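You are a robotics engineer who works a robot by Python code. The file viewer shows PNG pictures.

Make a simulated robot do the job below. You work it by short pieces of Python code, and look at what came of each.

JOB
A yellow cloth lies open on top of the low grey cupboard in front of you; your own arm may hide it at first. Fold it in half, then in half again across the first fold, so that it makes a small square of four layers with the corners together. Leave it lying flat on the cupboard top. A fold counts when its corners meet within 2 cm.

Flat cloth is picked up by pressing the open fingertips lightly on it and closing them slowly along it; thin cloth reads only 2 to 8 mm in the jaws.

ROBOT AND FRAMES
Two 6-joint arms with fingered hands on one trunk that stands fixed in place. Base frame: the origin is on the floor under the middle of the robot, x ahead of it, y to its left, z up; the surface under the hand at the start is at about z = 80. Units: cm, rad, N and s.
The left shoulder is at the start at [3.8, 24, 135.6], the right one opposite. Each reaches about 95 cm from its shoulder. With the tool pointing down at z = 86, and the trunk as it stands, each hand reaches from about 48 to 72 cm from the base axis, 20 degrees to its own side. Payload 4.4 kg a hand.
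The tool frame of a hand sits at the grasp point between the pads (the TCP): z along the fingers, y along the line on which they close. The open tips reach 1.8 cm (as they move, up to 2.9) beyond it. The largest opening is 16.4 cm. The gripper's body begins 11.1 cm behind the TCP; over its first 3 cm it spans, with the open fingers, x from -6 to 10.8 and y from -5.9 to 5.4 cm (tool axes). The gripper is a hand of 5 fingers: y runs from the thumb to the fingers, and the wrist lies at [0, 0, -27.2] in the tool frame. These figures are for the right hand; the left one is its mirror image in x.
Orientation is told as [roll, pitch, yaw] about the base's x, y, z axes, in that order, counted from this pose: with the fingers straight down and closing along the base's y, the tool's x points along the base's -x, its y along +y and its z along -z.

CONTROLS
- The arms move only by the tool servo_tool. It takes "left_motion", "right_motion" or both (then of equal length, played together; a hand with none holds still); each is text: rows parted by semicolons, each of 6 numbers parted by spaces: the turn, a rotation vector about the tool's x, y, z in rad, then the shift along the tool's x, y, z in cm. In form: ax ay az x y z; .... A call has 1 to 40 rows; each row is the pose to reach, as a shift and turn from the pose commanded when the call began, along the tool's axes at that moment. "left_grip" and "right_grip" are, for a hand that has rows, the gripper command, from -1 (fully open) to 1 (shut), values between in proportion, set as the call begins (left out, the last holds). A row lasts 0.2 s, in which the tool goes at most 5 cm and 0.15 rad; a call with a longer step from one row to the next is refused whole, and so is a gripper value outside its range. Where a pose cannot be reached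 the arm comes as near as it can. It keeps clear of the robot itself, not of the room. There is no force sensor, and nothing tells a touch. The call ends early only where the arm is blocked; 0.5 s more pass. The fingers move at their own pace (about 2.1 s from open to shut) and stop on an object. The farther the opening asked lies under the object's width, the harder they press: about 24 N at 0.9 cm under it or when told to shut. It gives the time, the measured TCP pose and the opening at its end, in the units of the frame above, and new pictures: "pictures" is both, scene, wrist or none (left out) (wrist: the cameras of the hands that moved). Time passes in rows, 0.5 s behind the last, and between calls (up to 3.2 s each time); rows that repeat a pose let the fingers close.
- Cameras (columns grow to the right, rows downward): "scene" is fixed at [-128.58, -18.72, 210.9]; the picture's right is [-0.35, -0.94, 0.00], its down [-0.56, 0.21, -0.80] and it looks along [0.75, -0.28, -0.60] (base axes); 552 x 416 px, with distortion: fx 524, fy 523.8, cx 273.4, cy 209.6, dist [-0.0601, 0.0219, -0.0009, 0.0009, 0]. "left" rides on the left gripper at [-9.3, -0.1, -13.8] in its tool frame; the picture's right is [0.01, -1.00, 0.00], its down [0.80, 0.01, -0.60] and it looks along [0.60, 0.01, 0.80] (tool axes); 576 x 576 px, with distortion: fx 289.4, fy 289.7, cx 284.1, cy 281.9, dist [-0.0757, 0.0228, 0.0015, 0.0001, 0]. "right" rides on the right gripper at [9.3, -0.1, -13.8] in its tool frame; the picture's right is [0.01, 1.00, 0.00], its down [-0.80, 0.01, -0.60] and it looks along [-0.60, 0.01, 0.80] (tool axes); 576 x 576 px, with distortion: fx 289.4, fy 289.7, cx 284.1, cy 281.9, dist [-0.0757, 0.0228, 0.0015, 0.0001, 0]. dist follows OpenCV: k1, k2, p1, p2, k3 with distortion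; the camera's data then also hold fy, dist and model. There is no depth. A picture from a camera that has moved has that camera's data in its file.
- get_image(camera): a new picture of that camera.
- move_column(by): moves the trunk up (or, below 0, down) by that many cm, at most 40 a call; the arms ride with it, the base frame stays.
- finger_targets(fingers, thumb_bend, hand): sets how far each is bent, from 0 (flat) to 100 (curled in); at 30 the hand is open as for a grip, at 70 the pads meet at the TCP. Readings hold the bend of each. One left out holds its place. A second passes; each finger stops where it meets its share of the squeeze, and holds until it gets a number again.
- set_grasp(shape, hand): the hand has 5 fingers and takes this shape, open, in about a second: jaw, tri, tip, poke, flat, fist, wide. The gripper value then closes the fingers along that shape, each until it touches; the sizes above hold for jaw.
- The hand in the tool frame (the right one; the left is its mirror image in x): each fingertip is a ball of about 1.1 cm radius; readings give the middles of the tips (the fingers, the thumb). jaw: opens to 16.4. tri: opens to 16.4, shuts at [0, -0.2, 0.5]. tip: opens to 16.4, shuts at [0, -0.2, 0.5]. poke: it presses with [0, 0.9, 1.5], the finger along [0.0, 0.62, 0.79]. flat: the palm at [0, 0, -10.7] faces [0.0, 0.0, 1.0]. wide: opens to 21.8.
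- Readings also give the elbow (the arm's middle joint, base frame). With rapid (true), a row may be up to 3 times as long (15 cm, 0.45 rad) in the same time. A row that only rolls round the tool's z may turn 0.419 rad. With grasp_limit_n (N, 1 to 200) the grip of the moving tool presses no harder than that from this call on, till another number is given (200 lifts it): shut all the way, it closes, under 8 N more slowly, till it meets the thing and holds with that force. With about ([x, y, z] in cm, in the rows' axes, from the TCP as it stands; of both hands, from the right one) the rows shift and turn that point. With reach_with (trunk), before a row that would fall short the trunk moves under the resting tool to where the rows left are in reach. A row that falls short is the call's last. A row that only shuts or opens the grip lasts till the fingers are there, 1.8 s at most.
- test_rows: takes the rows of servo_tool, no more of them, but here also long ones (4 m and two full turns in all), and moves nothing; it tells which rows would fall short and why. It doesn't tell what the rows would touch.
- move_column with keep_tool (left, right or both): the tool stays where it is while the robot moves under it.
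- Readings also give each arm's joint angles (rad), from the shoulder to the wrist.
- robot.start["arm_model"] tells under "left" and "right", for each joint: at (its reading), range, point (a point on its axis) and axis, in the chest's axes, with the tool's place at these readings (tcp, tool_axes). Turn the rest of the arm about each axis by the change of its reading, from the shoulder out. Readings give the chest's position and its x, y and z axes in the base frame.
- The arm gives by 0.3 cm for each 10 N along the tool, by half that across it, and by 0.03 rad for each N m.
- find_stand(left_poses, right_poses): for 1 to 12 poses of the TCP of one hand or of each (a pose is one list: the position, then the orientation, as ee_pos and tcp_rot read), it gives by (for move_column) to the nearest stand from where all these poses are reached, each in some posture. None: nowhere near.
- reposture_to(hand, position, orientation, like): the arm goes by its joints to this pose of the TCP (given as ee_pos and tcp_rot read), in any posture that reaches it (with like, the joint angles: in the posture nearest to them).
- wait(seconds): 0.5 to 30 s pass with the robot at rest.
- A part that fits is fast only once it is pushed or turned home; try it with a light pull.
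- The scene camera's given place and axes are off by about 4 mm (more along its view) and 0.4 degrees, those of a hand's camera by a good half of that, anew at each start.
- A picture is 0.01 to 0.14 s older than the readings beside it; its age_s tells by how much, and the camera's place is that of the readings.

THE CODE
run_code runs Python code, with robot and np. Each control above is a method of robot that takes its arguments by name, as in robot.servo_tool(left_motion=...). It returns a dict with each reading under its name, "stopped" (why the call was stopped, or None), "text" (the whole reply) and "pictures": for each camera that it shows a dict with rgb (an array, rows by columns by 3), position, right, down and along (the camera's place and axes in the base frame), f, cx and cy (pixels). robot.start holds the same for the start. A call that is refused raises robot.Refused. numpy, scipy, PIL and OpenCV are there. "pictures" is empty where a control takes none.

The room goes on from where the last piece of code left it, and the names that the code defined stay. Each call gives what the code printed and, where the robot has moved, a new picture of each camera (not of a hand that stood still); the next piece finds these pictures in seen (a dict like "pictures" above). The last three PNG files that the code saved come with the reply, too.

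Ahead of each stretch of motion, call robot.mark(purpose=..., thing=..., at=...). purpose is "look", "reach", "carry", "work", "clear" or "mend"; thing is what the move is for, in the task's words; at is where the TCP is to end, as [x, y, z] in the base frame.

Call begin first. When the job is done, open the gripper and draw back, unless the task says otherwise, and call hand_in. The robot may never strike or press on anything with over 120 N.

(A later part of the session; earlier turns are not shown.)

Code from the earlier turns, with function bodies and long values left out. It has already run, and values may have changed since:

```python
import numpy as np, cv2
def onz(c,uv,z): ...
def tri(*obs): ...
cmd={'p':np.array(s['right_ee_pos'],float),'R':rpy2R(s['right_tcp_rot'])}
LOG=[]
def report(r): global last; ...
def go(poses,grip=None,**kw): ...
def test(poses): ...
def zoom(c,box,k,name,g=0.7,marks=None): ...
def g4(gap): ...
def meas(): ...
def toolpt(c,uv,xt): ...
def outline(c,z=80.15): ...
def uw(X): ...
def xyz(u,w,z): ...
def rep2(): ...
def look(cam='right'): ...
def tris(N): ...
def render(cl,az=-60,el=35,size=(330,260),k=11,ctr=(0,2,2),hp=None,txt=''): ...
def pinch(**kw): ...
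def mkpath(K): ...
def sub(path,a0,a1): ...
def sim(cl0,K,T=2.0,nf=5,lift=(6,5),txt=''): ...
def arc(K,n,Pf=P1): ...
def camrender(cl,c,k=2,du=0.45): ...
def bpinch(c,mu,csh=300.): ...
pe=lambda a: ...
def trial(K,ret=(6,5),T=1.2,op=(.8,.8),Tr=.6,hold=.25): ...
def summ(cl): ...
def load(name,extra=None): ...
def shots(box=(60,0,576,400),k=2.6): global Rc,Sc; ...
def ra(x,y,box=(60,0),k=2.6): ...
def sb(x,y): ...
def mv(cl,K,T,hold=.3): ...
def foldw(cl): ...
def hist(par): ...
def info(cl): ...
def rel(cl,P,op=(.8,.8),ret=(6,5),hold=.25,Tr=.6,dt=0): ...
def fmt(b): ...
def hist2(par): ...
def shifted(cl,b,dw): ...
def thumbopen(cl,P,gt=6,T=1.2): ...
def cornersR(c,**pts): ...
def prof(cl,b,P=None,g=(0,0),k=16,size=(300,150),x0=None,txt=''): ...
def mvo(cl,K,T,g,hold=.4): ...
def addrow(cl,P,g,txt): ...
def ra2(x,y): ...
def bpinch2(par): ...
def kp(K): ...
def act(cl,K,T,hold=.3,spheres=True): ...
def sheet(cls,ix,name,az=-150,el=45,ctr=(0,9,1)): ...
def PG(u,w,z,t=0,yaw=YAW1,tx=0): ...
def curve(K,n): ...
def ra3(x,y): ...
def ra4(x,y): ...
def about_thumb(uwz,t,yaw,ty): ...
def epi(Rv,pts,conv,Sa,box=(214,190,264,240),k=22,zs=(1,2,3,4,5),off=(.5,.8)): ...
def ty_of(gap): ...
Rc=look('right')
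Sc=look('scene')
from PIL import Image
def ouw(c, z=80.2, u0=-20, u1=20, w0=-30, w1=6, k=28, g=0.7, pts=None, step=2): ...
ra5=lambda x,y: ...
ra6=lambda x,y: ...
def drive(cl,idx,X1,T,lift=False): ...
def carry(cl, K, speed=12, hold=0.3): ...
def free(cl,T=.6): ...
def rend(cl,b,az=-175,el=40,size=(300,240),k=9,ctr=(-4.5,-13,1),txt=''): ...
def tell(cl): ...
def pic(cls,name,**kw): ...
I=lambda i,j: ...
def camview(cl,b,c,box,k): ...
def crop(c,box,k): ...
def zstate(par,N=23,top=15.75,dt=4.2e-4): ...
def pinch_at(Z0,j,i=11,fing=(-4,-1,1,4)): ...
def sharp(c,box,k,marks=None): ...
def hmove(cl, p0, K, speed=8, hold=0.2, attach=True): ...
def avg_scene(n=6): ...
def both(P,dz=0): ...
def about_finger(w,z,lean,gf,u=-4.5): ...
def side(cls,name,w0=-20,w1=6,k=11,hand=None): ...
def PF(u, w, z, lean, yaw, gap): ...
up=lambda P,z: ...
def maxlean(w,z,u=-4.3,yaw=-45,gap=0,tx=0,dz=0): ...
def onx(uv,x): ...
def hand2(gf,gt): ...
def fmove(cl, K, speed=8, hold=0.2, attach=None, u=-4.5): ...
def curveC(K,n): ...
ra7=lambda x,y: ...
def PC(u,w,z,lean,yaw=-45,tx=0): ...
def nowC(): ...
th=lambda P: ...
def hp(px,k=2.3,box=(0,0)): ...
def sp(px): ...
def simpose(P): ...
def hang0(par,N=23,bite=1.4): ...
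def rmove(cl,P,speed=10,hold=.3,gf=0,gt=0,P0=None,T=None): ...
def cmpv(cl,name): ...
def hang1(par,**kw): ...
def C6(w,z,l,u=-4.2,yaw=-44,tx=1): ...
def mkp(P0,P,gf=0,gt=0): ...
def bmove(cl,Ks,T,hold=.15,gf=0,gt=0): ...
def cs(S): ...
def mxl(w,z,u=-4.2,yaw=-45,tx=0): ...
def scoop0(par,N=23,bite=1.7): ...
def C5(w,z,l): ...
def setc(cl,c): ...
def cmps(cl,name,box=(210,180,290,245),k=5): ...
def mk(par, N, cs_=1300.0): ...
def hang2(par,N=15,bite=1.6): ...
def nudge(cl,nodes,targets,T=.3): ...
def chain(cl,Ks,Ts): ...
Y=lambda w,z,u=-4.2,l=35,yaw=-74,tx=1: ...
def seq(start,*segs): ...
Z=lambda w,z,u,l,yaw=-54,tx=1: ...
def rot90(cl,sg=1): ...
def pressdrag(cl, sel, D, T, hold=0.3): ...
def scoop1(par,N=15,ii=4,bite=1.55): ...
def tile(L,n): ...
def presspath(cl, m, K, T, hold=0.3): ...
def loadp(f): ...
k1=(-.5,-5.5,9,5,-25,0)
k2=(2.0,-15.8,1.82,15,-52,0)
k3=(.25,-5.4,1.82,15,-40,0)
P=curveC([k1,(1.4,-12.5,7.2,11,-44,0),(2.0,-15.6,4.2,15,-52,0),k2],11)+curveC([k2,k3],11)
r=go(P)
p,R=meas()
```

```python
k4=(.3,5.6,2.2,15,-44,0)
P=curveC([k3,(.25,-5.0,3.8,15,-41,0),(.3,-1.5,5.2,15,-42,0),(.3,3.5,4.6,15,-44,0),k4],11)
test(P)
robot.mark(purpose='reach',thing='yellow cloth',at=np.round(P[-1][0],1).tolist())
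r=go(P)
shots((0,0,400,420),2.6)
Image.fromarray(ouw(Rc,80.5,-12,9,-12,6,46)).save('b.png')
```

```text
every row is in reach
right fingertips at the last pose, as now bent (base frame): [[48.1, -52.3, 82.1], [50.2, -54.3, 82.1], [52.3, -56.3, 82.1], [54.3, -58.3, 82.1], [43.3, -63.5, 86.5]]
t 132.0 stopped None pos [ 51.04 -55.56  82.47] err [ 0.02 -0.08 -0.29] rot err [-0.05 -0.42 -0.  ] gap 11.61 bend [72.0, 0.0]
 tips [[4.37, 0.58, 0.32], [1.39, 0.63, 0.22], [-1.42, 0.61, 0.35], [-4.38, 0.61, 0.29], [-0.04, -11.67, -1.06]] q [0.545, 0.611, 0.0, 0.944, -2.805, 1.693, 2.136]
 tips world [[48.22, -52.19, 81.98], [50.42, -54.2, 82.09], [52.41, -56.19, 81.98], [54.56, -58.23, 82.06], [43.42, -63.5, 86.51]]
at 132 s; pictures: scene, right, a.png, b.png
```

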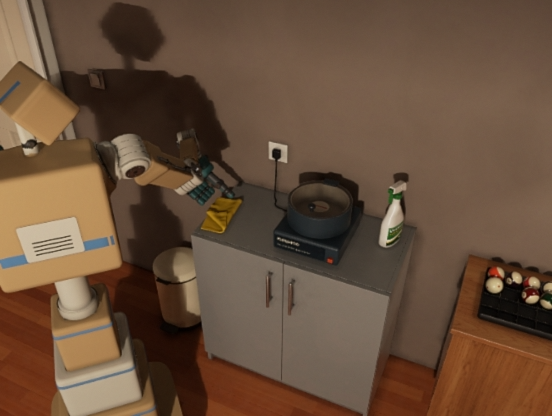

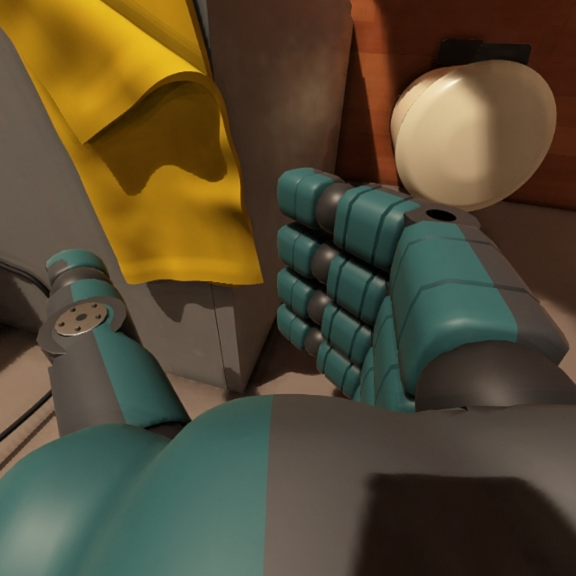

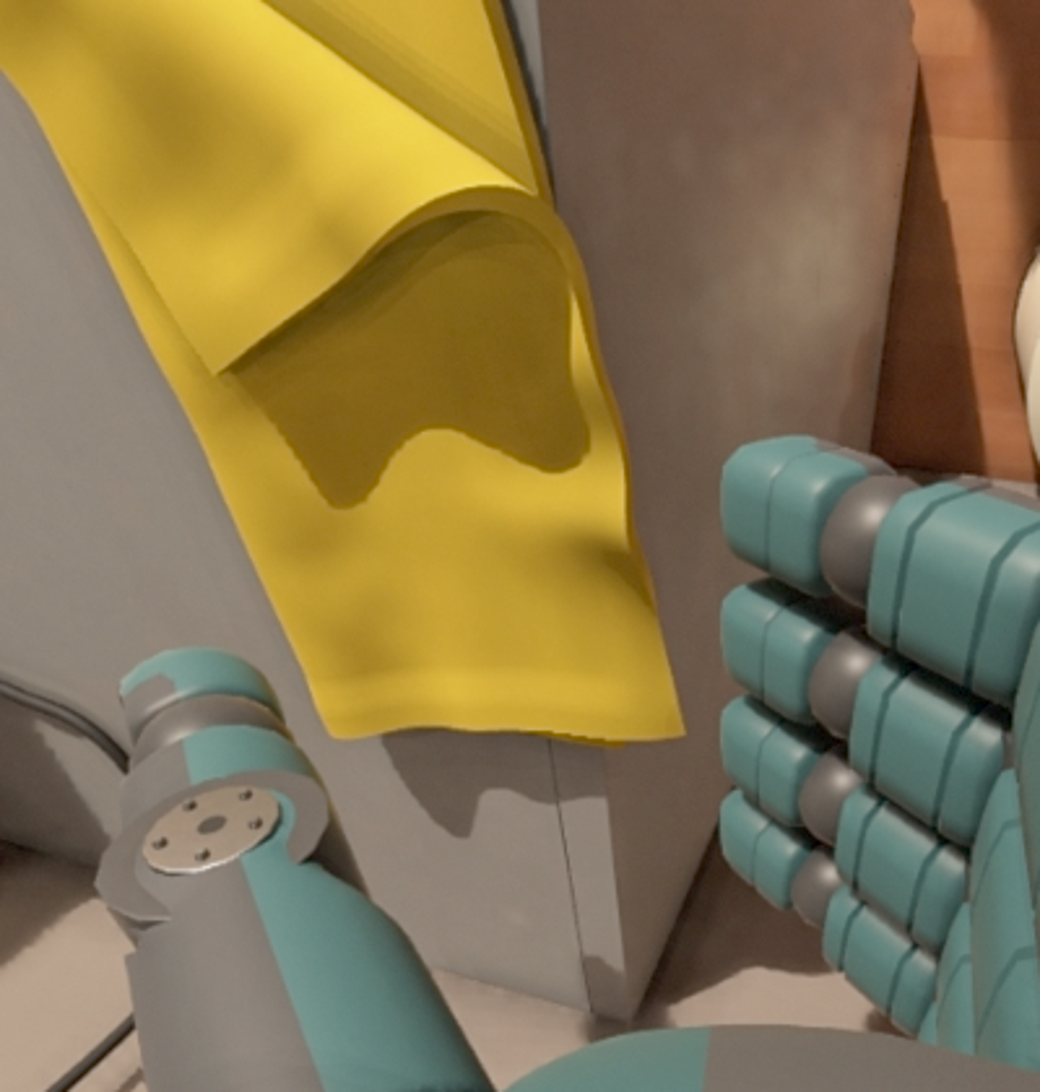

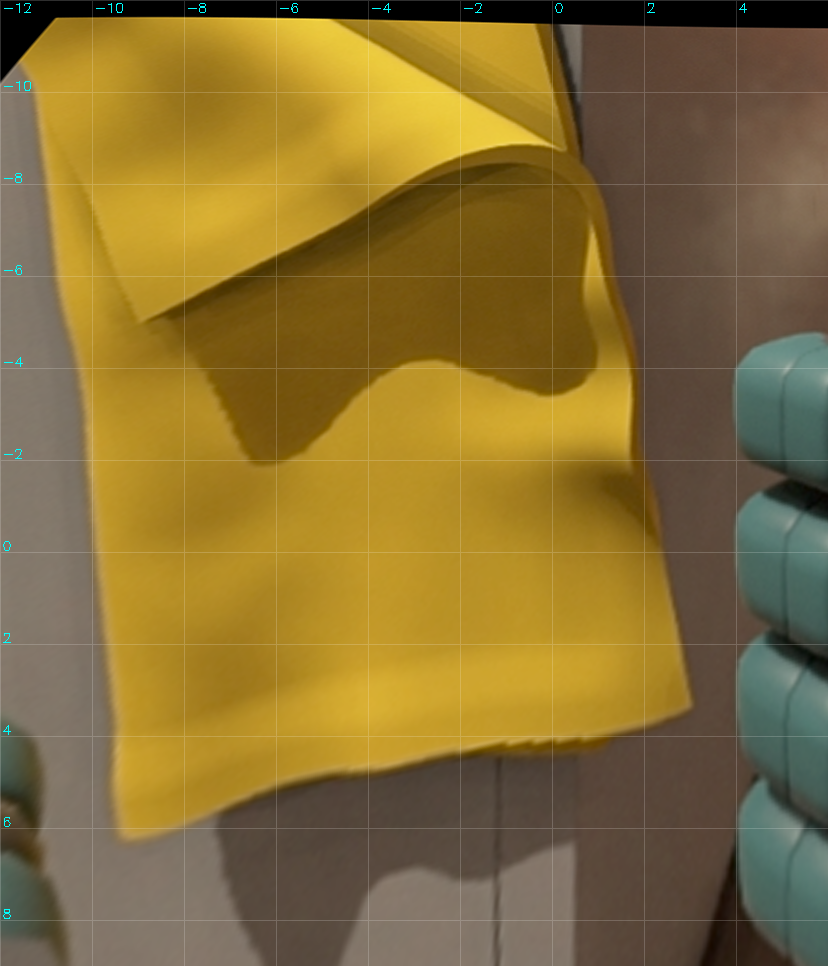

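```python
k5=(-.8,1.8,1.9,17,-42,0)
P=curveC([k4,(-.4,5.1,-.2,14,-43,0),(-.8,3.9,-1.4,14.5,-42,0),(-.8,2.55,-.9,15.5,-42,0),(-.8,2.42,.8,16.5,-42,0),k5],16)
test(P)
robot.mark(purpose='reach',thing='yellow cloth',at=np.round(P[-1][0],1).tolist())
r=go(P)
shots((0,0,400,420),2.6)
zoom(Rc,(200,130,340,370),4.5,'c.png',.55)
```

```text
every row is in reach
right fingertips at the last pose, as now bent (base frame): [[44.7, -54.3, 81.8], [46.8, -56.2, 81.8], [48.9, -58.1, 81.8], [51.1, -60.0, 81.8], [40.2, -65.6, 86.6]]
t 135.5 stopped None pos [ 47.53 -57.54  82.27] err [-0.05 -0.15 -0.21] rot err [-0.04 -0.25 -0.23] gap 11.61 bend [72.0, 0.0]
 tips [[4.37, 0.58, 0.32], [1.39, 0.63, 0.22], [-1.42, 0.61, 0.35], [-4.38, 0.61, 0.29], [-0.04, -11.67, -1.06]] q [0.445, 0.644, 0.0, 1.065, -2.791, 1.726, 2.114]
 tips world [[44.58, -54.29, 81.78], [46.85, -56.21, 81.87], [48.91, -58.13, 81.76], [51.13, -60.08, 81.83], [40.33, -65.66, 86.69]]
at 136 s; pictures: scene, right, a.png, b.png, c.png
```

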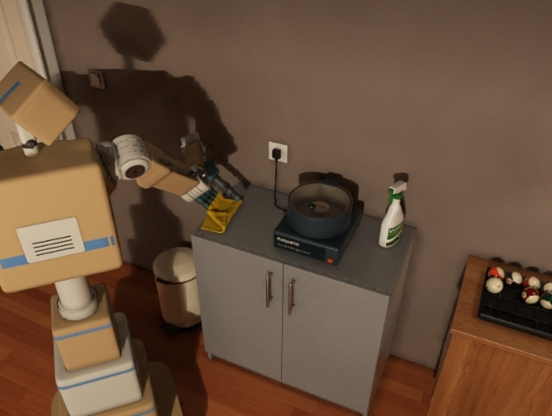

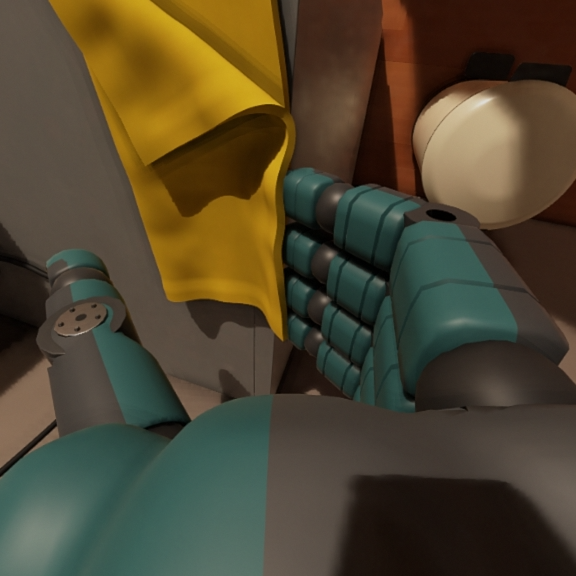

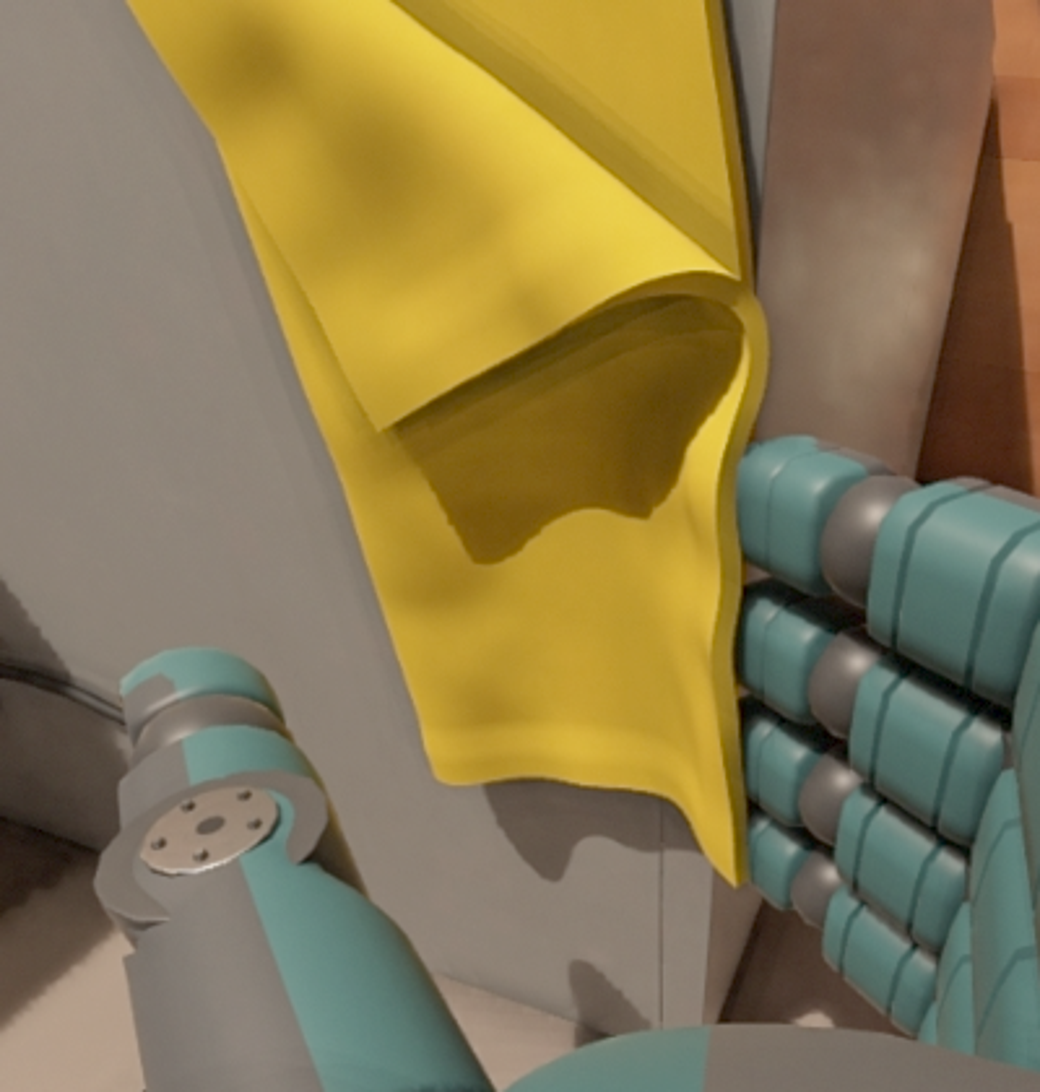

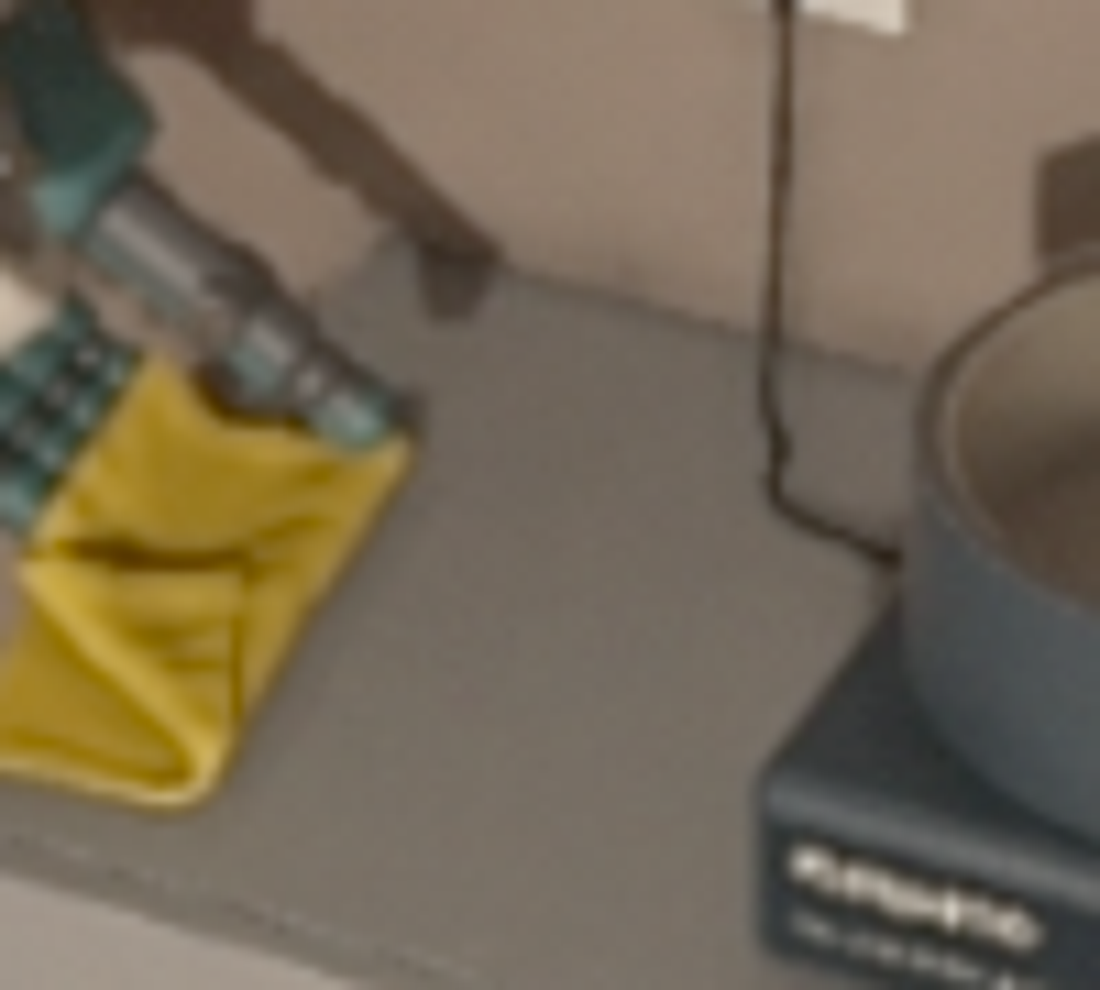

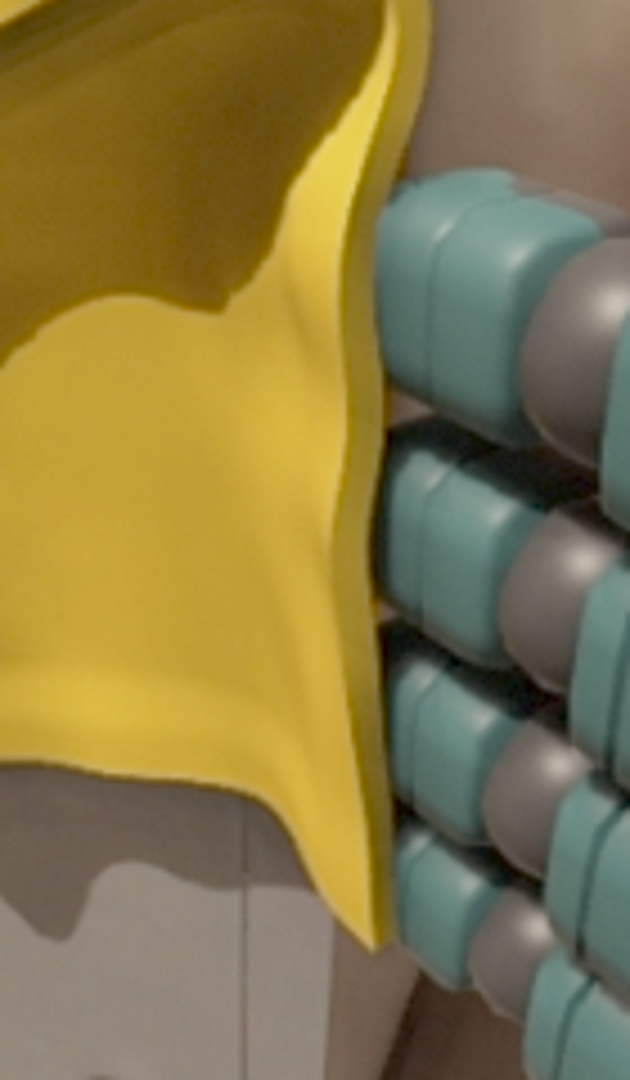

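```python
X,e=tri((Rc,hp((738,885),2.6)),(Sc,sp((160,352))));print('C',np.round(uw(X),2),e)
robot.mark(purpose='reach',thing='yellow cloth',at=np.round(cmd['p'],1).tolist())
r=robot.finger_targets(thumb_bend=76,hand='right');report(r)
r=robot.wait(seconds=3);report(r)
shots((0,0,400,420),2.6)
zoom(Rc,(200,130,340,370),4.5,'c.png',.55)
```

```text
C [4.5  1.66 3.23] [0.32, 0.32]
t 136.9 stopped None pos [ 47.53 -57.53  82.24] err [-0.05 -0.14 -0.24] rot err [ 0.02 -0.22 -0.12] gap 8.81 bend [72.0, 32.0]
 tips [[4.37, 0.58, 0.32], [1.39, 0.63, 0.22], [-1.42, 0.61, 0.35], [-4.38, 0.61, 0.29], [0.0, -8.65, 0.5]] q [0.447, 0.644, 0.0, 1.061, -2.791, 1.726, 2.112]
 tips world [[44.58, -54.27, 81.75], [46.85, -56.2, 81.84], [48.91, -58.12, 81.73], [51.13, -60.08, 81.8], [41.91, -63.8, 84.29]]
t 139.9 stopped None pos [ 47.53 -57.53  82.26] err [-0.05 -0.14 -0.22] rot err [ 0.02 -0.22 -0.12] gap 3.37 bend [71.0, 70.0]
 tips [[4.3, 0.85, 0.3], [1.43, 0.8, 0.38], [-1.44, 0.78, 0.37], [-4.36, 0.76, 0.37], [0.09, -1.53, 0.35]] q [0.447, 0.644, 0.0, 1.061, -2.791, 1.726, 2.112]
 tips world [[44.81, -54.12, 81.71], [46.9, -56.09, 81.66], [49.03, -58.02, 81.68], [51.19, -59.98, 81.7], [46.42, -58.64, 82.37]]
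at 140 s; pictures: scene, right, a.png, b.png, c.png
```

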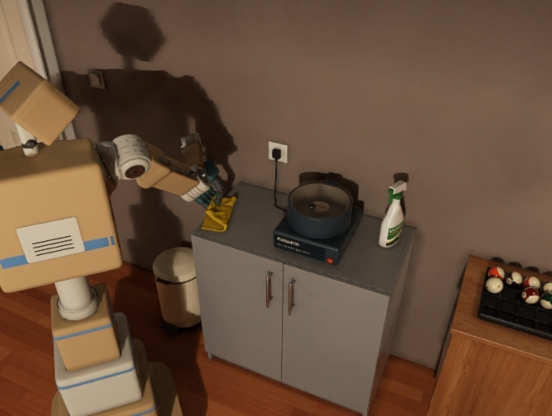

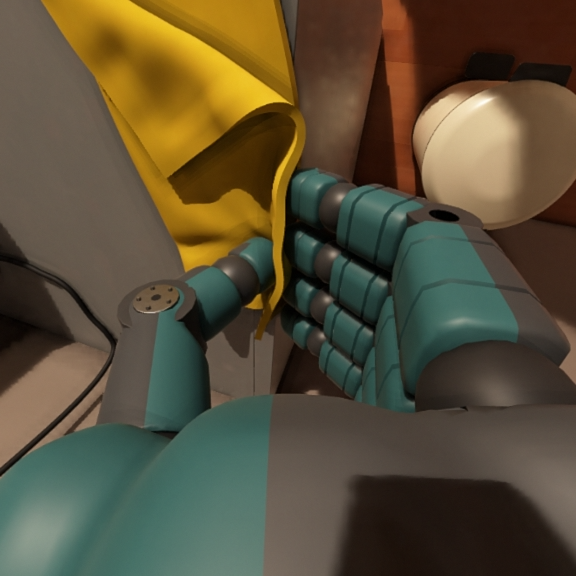

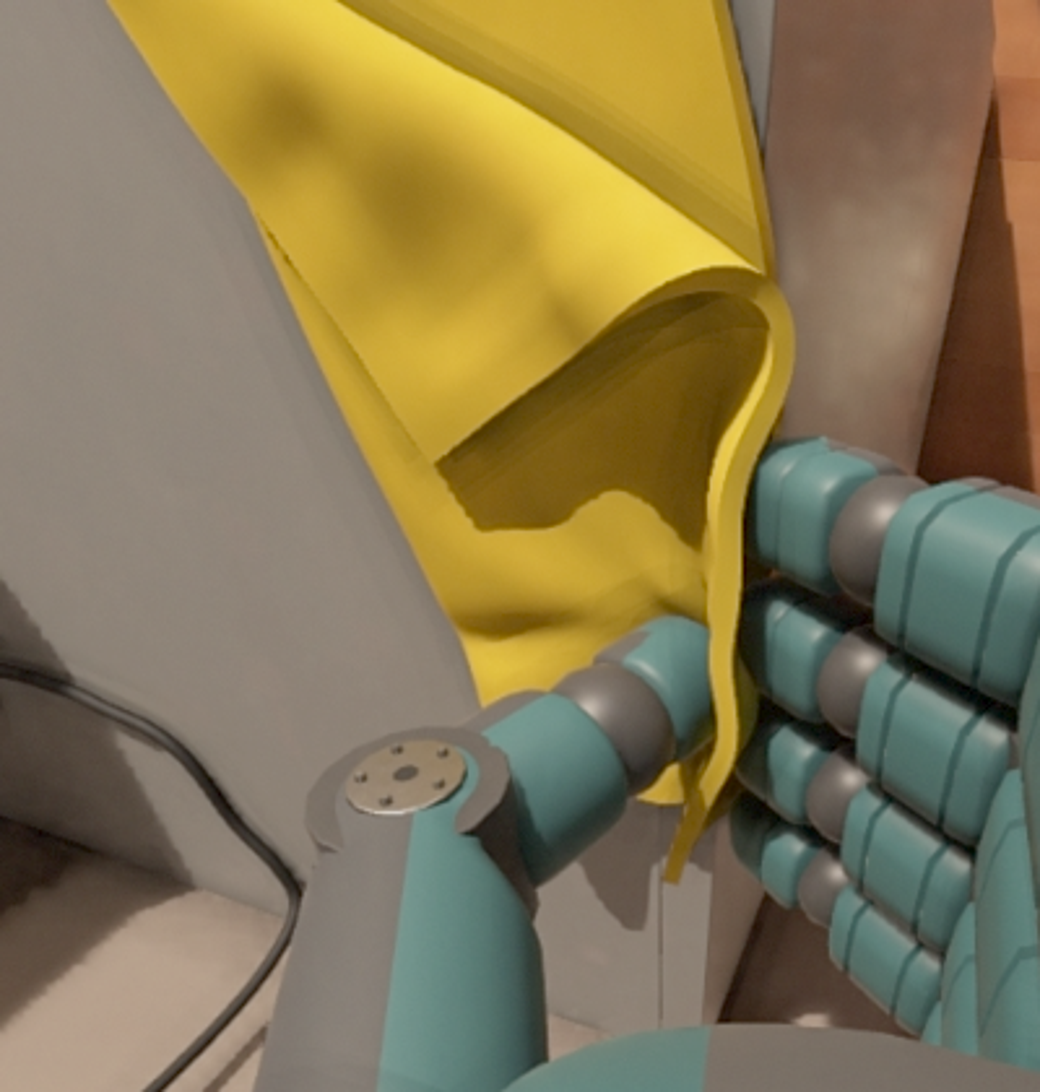

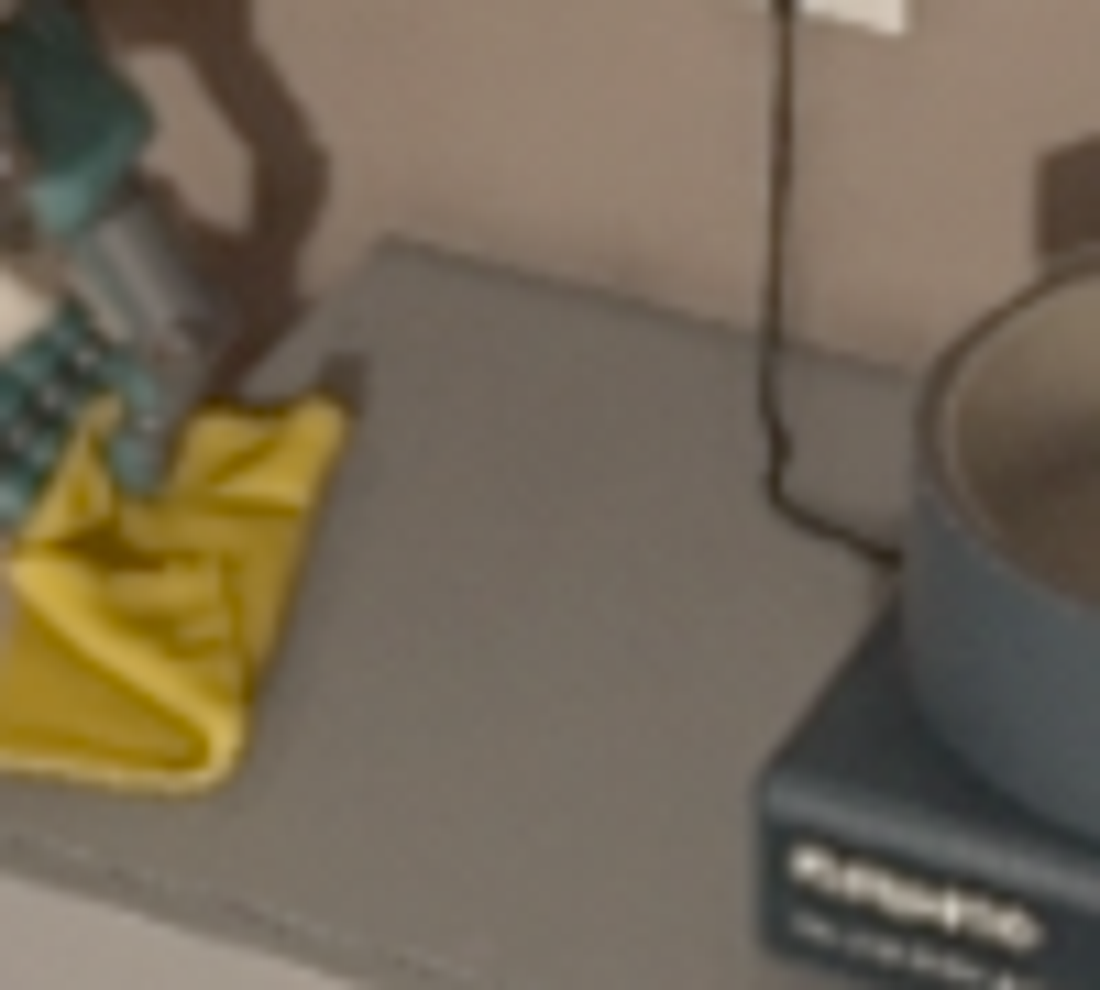

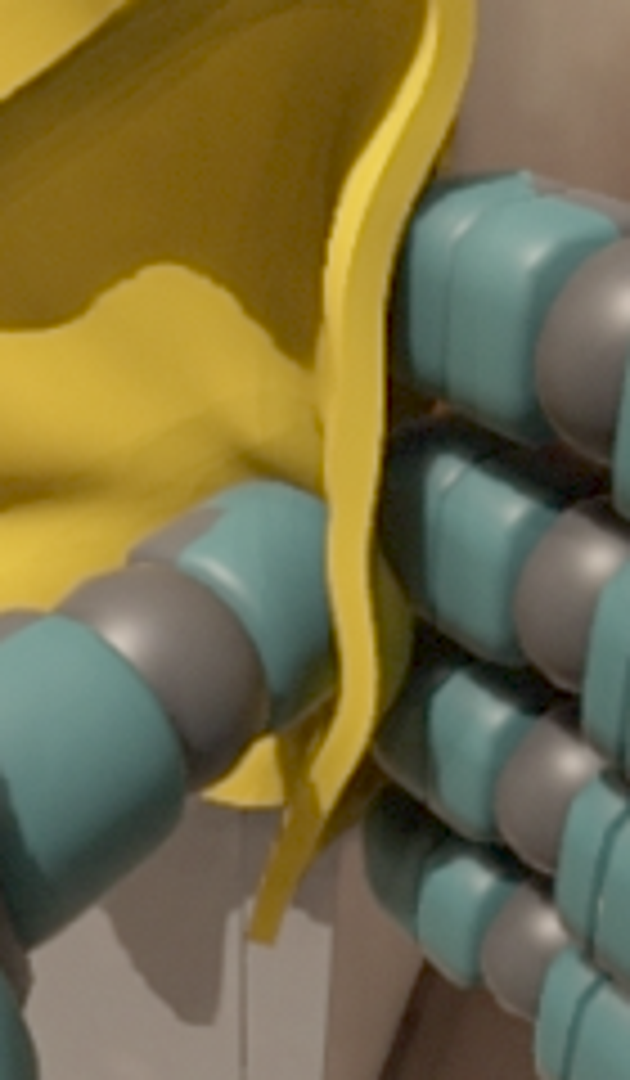

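```python
for px in [(350,420),(312,510),(275,620),(240,745),(200,793)]:
    print('S',px,[np.round(uw(onz(Sc,sp(px),80+z))[:2],2).tolist() for z in (.3,.7,1.2)])
for px in [(480,700),(460,635),(350,425),(245,200),(110,0),(722,0),(770,265)]:
    print(px,[np.round(uw(onz(Rc,hp(px,2.6),80+z))[:2],2).tolist() for z in (.4,.7,1.3)])
for a in [(672,882),(715,770),(725,640),(730,480)]:
    for b in [(105,402),(85,450),(55,500)]:
        X,e=tri((Rc,hp(a,2.6)),(Sc,sp(b)))
        if e[0]<.5: print(a,b,np.round(uw(X),2),e)
X,e=tri((Rc,hp((437,462),2.6)),(Sc,sp((222,558))));print('D',np.round(uw(X),2),e)
Image.fromarray(sharp(Sc,(190,185,255,240),17)).save('b.png')
Image.fromarray(ouw(Sc,80.7,-21,9,-15,6,30)).save('c.png')
```

```text
S (350, 420) [[7.64, -4.98], [7.14, -5.25], [6.53, -5.6]]
S (312, 510) [[1.77, -6.43], [1.29, -6.71], [0.7, -7.05]]
S (275, 620) [[-4.93, -8.45], [-5.39, -8.72], [-5.95, -9.05]]
S (240, 745) [[-12.05, -10.85], [-12.48, -11.12], [-13.02, -11.44]]
S (200, 793) [[-15.07, -10.88], [-15.49, -11.14], [-16.02, -11.46]]
(480, 700) [[2.6, -7.1], [2.34, -6.86], [1.82, -6.4]]
(460, 635) [[0.48, -7.38], [0.26, -7.14], [-0.18, -6.67]]
(350, 425) [[-4.92, -9.53], [-5.03, -9.25], [-5.25, -8.69]]
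(245, 200) [[-9.45, -11.0], [-9.47, -10.69], [-9.51, -10.07]]
(110, 0) [[-12.5, -12.93], [-12.46, -12.58], [-12.37, -11.88]]
(722, 0) [[-12.66, -0.48], [-12.62, -0.38], [-12.53, -0.18]]
(770, 265) [[-9.06, 0.62], [-9.09, 0.7], [-9.14, 0.86]]
(715, 770) (105, 402) [-0.31  1.24  4.3 ] [0.13, 0.13]
(725, 640) (85, 450) [-2.74  0.95  3.57] [0.32, 0.32]
(730, 480) (55, 500) [-5.7   0.69  3.28] [0.4, 0.4]
D [-4.79 -6.05  2.1 ] [0.25, 0.25]
at 140 s; pictures: b.png, c.png
```

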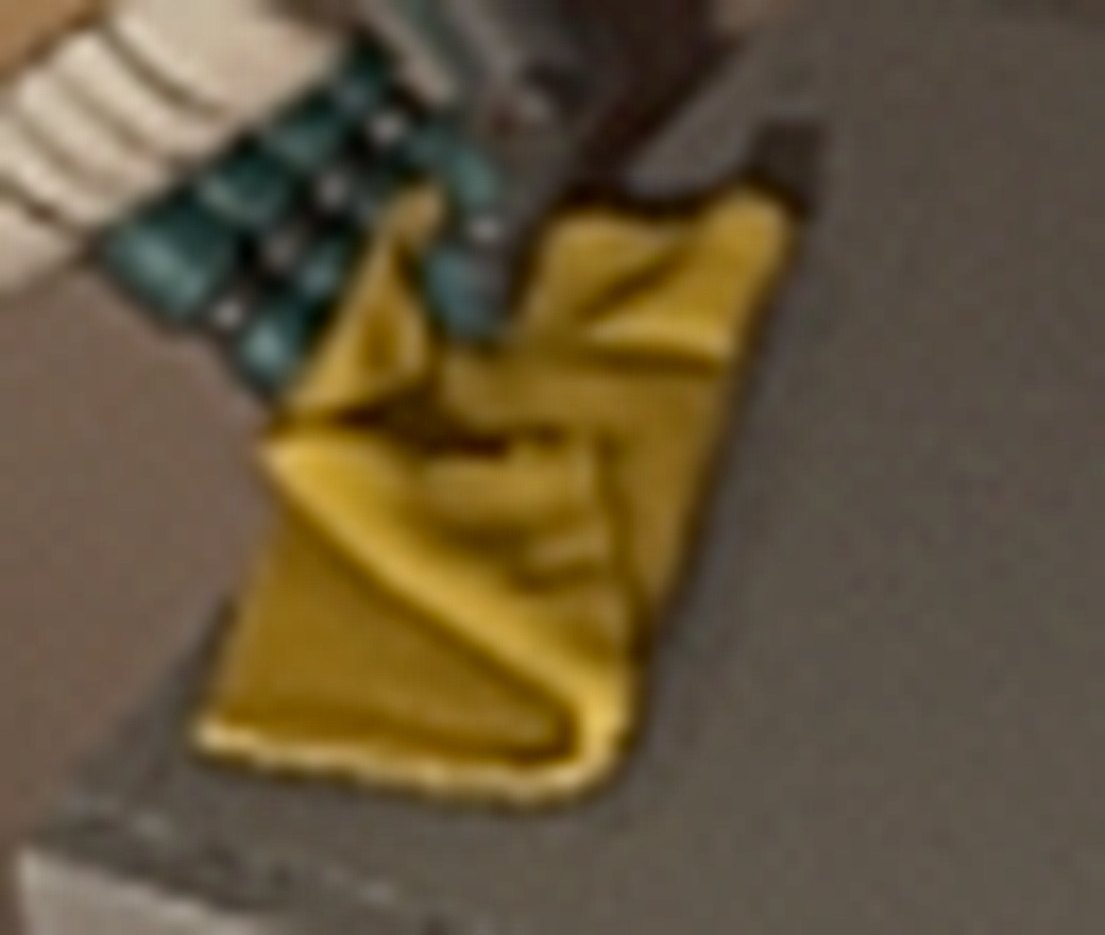

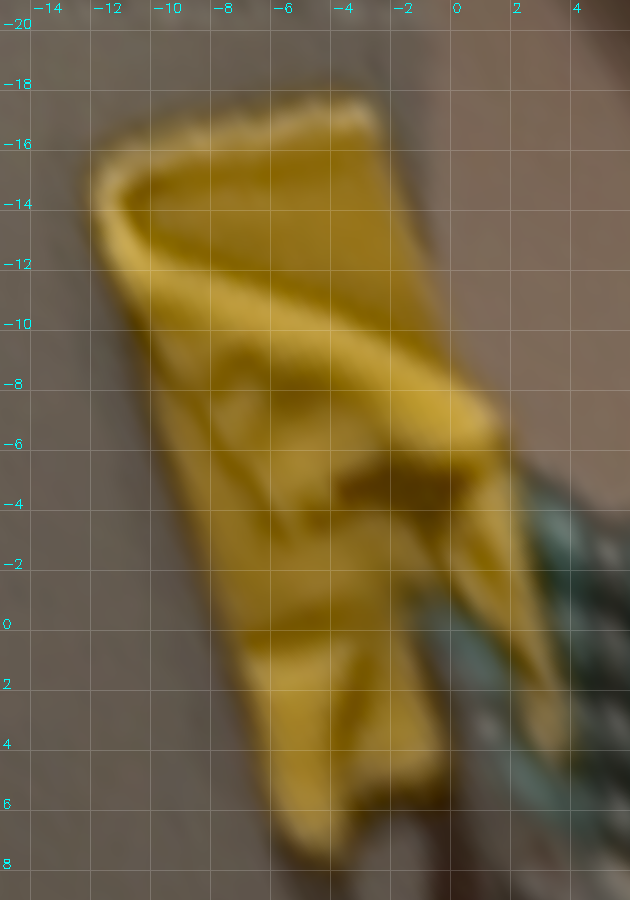

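```python
k6=(-.8,1.85,1.75,8,-42,0);k7=(-1.0,-6.2,1.72,8,-53,0)
P=curveC([k5,k6],3)+curveC([k6,(-.8,-1.5,1.72,8,-45,0),k7],11)
test(P)
robot.mark(purpose='mend',thing='yellow cloth',at=np.round(P[-1][0],1).tolist())
r=go(P)
shots((0,0,500,420),2.6)
Image.fromarray(ouw(Sc,80.7,-21,9,-20,3,30)).save('c.png')
```

```text
every row is in reach
right fingertips at the last pose, as now bent (base frame): [[39.6, -59.1, 81.4], [41.3, -61.4, 81.5], [43.0, -63.7, 81.5], [44.8, -66.0, 81.5], [40.4, -63.9, 81.8]]
t 142.9 stopped None pos [ 41.78 -62.89  82.17] err [ 0.13 -0.01 -0.04] rot err [-0.27 -0.54 -0.16] gap 3.33 bend [71.0, 71.0]
 tips [[4.31, 0.83, 0.41], [1.37, 0.87, 0.42], [-1.39, 0.88, 0.45], [-4.38, 0.88, 0.43], [-0.01, -1.32, 0.28]] q [0.246, 0.857, 0.0, 1.155, -2.417, 1.595, 2.257]
 tips world [[39.79, -59.0, 81.61], [41.6, -61.32, 81.62], [43.27, -63.51, 81.62], [45.08, -65.89, 81.66], [40.72, -63.71, 82.07]]
at 144 s; pictures: scene, right, a.png, b.png, c.png
```

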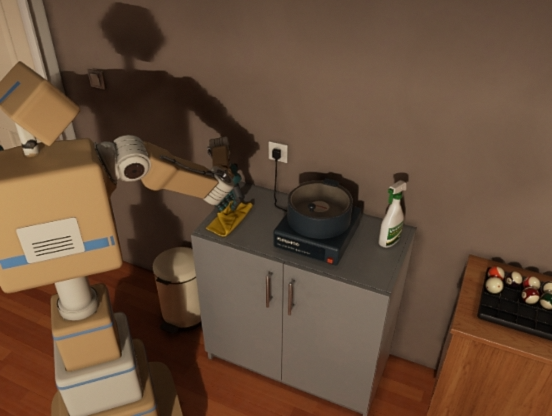

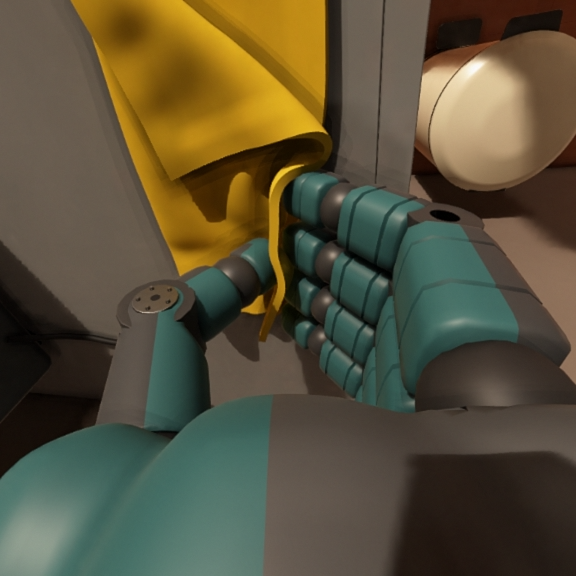

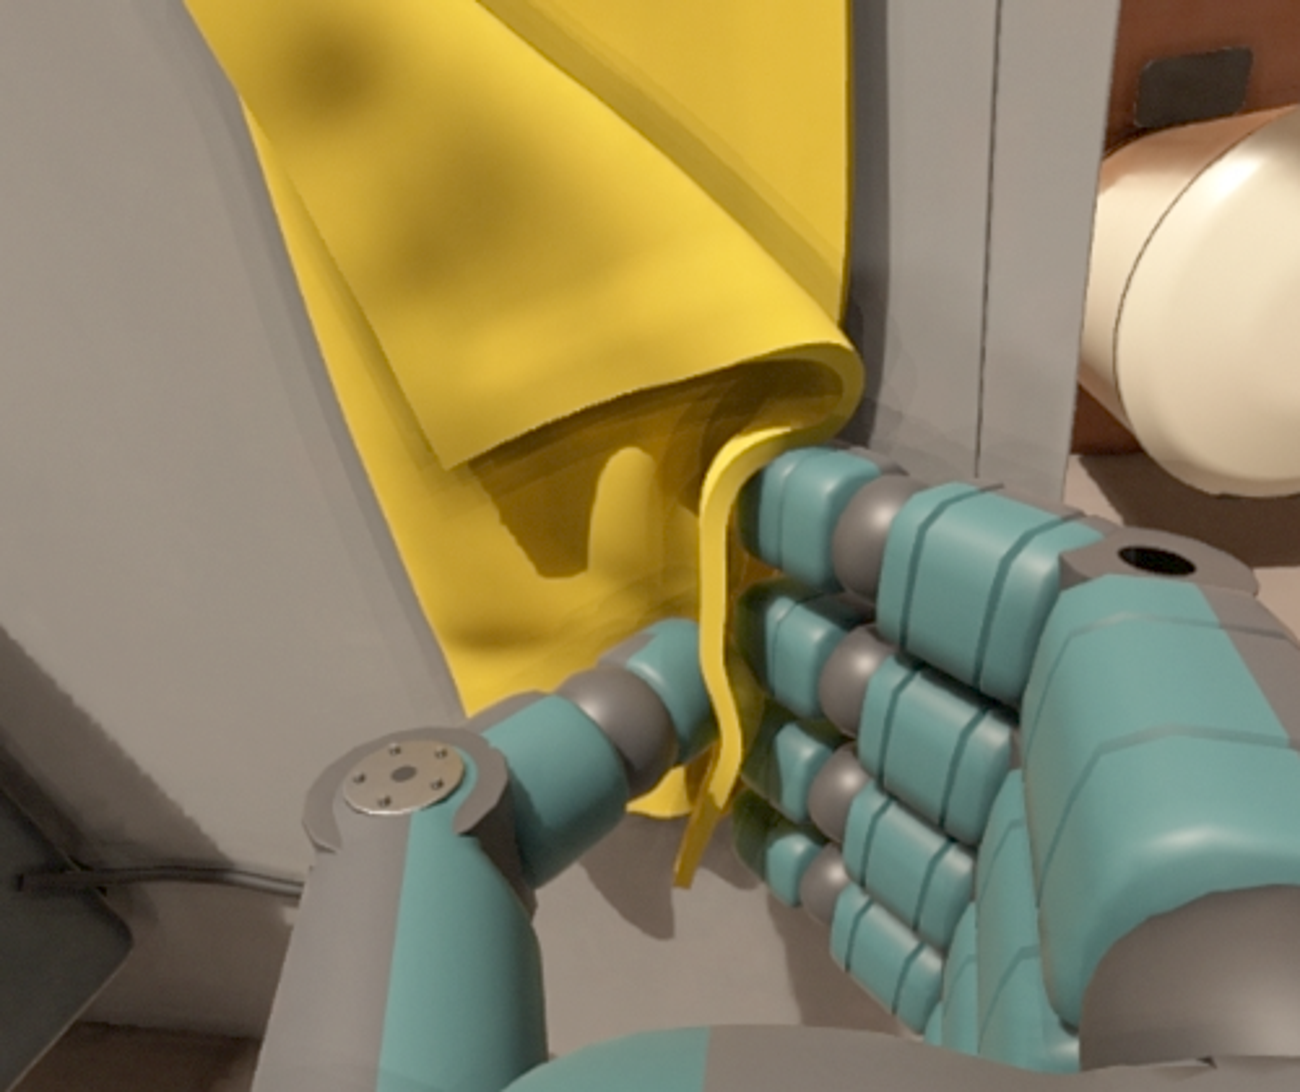

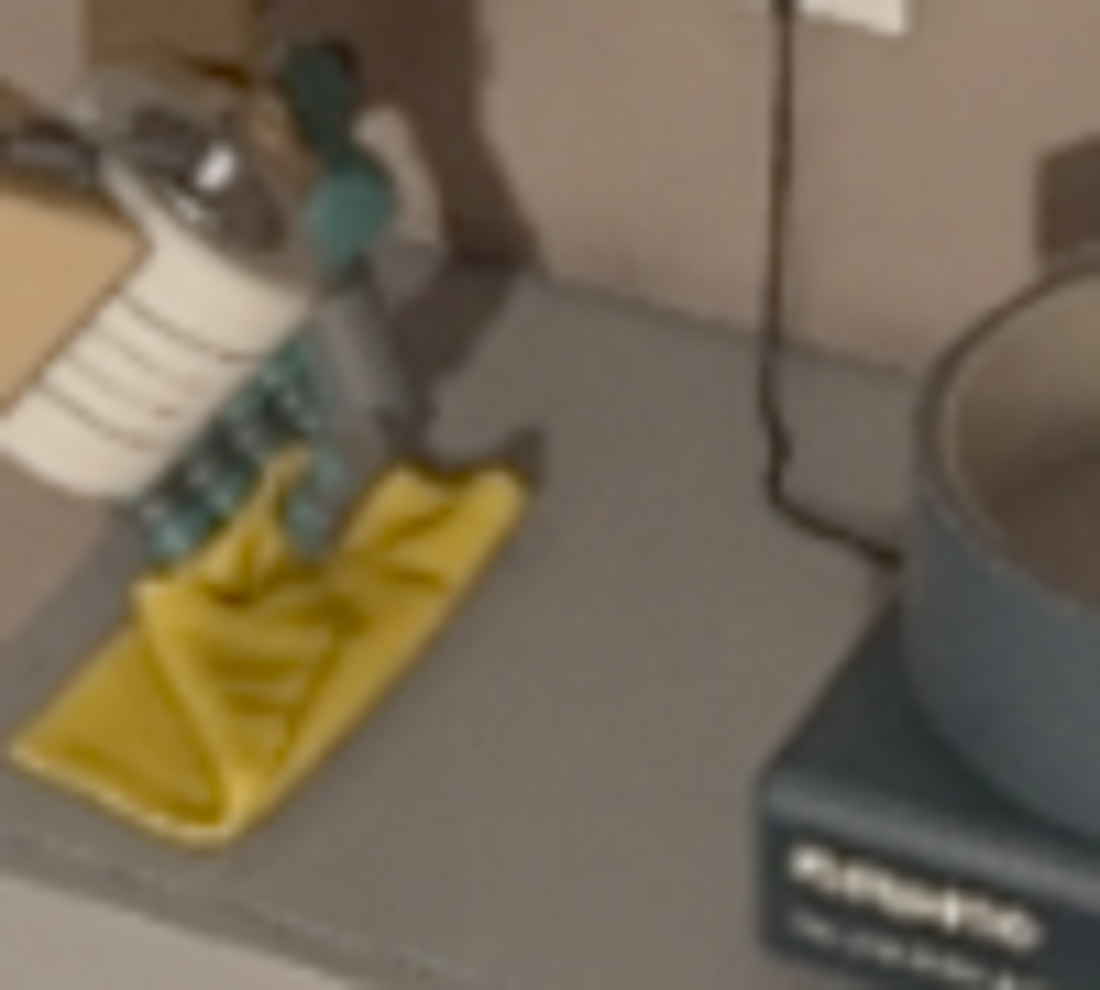

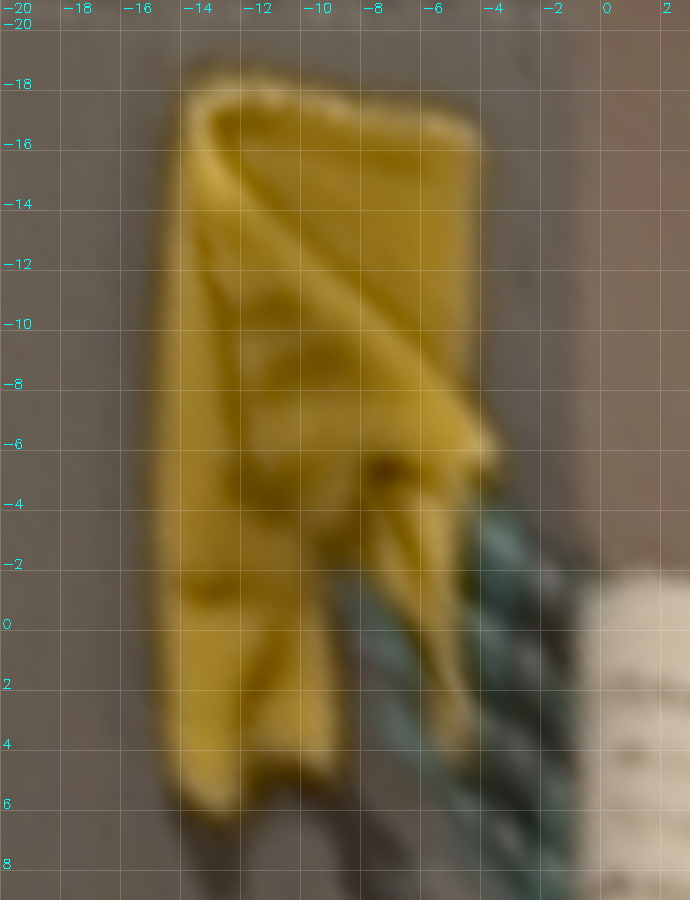

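```python
k8=(-.3,-12.6,8.0,26,-49,0)
P=curveC([k7,(-.9,-6.5,4.3,15,-52,0),(-.6,-8.8,7.3,21,-50,0),(-.3,-11.3,8.3,24,-49,0),k8],12)
test(P)
robot.mark(purpose='mend',thing='yellow cloth',at=np.round(P[-1][0],1).tolist())
r=go(P)
shots((0,0,576,420),2.3)
Image.fromarray(ouw(Sc,80.5,-21,9,-20,3,30)).save('c.png')
```

```text
every row is in reach
right fingertips at the last pose, as now bent (base frame): [[35.4, -64.2, 87.7], [37.3, -66.4, 87.7], [39.1, -68.5, 87.7], [41.0, -70.7, 87.7], [36.7, -68.8, 88.8]]
t 150.0 stopped None pos [ 37.73 -67.98  88.44] err [-0.05 -0.16 -0.22] rot err [-0.1  -0.16  0.06] gap 3.33 bend [71.0, 71.0]
 tips [[4.31, 0.83, 0.41], [1.37, 0.87, 0.42], [-1.39, 0.88, 0.45], [-4.38, 0.88, 0.43], [-0.01, -1.32, 0.28]] q [0.3, 0.88, 0.0, 1.187, -2.672, 1.861, 2.161]
 tips world [[35.33, -64.36, 87.7], [37.28, -66.55, 87.68], [39.09, -68.64, 87.66], [41.06, -70.89, 87.68], [36.75, -68.85, 88.76]]
at 150 s; pictures: scene, right, a.png, b.png, c.png
```

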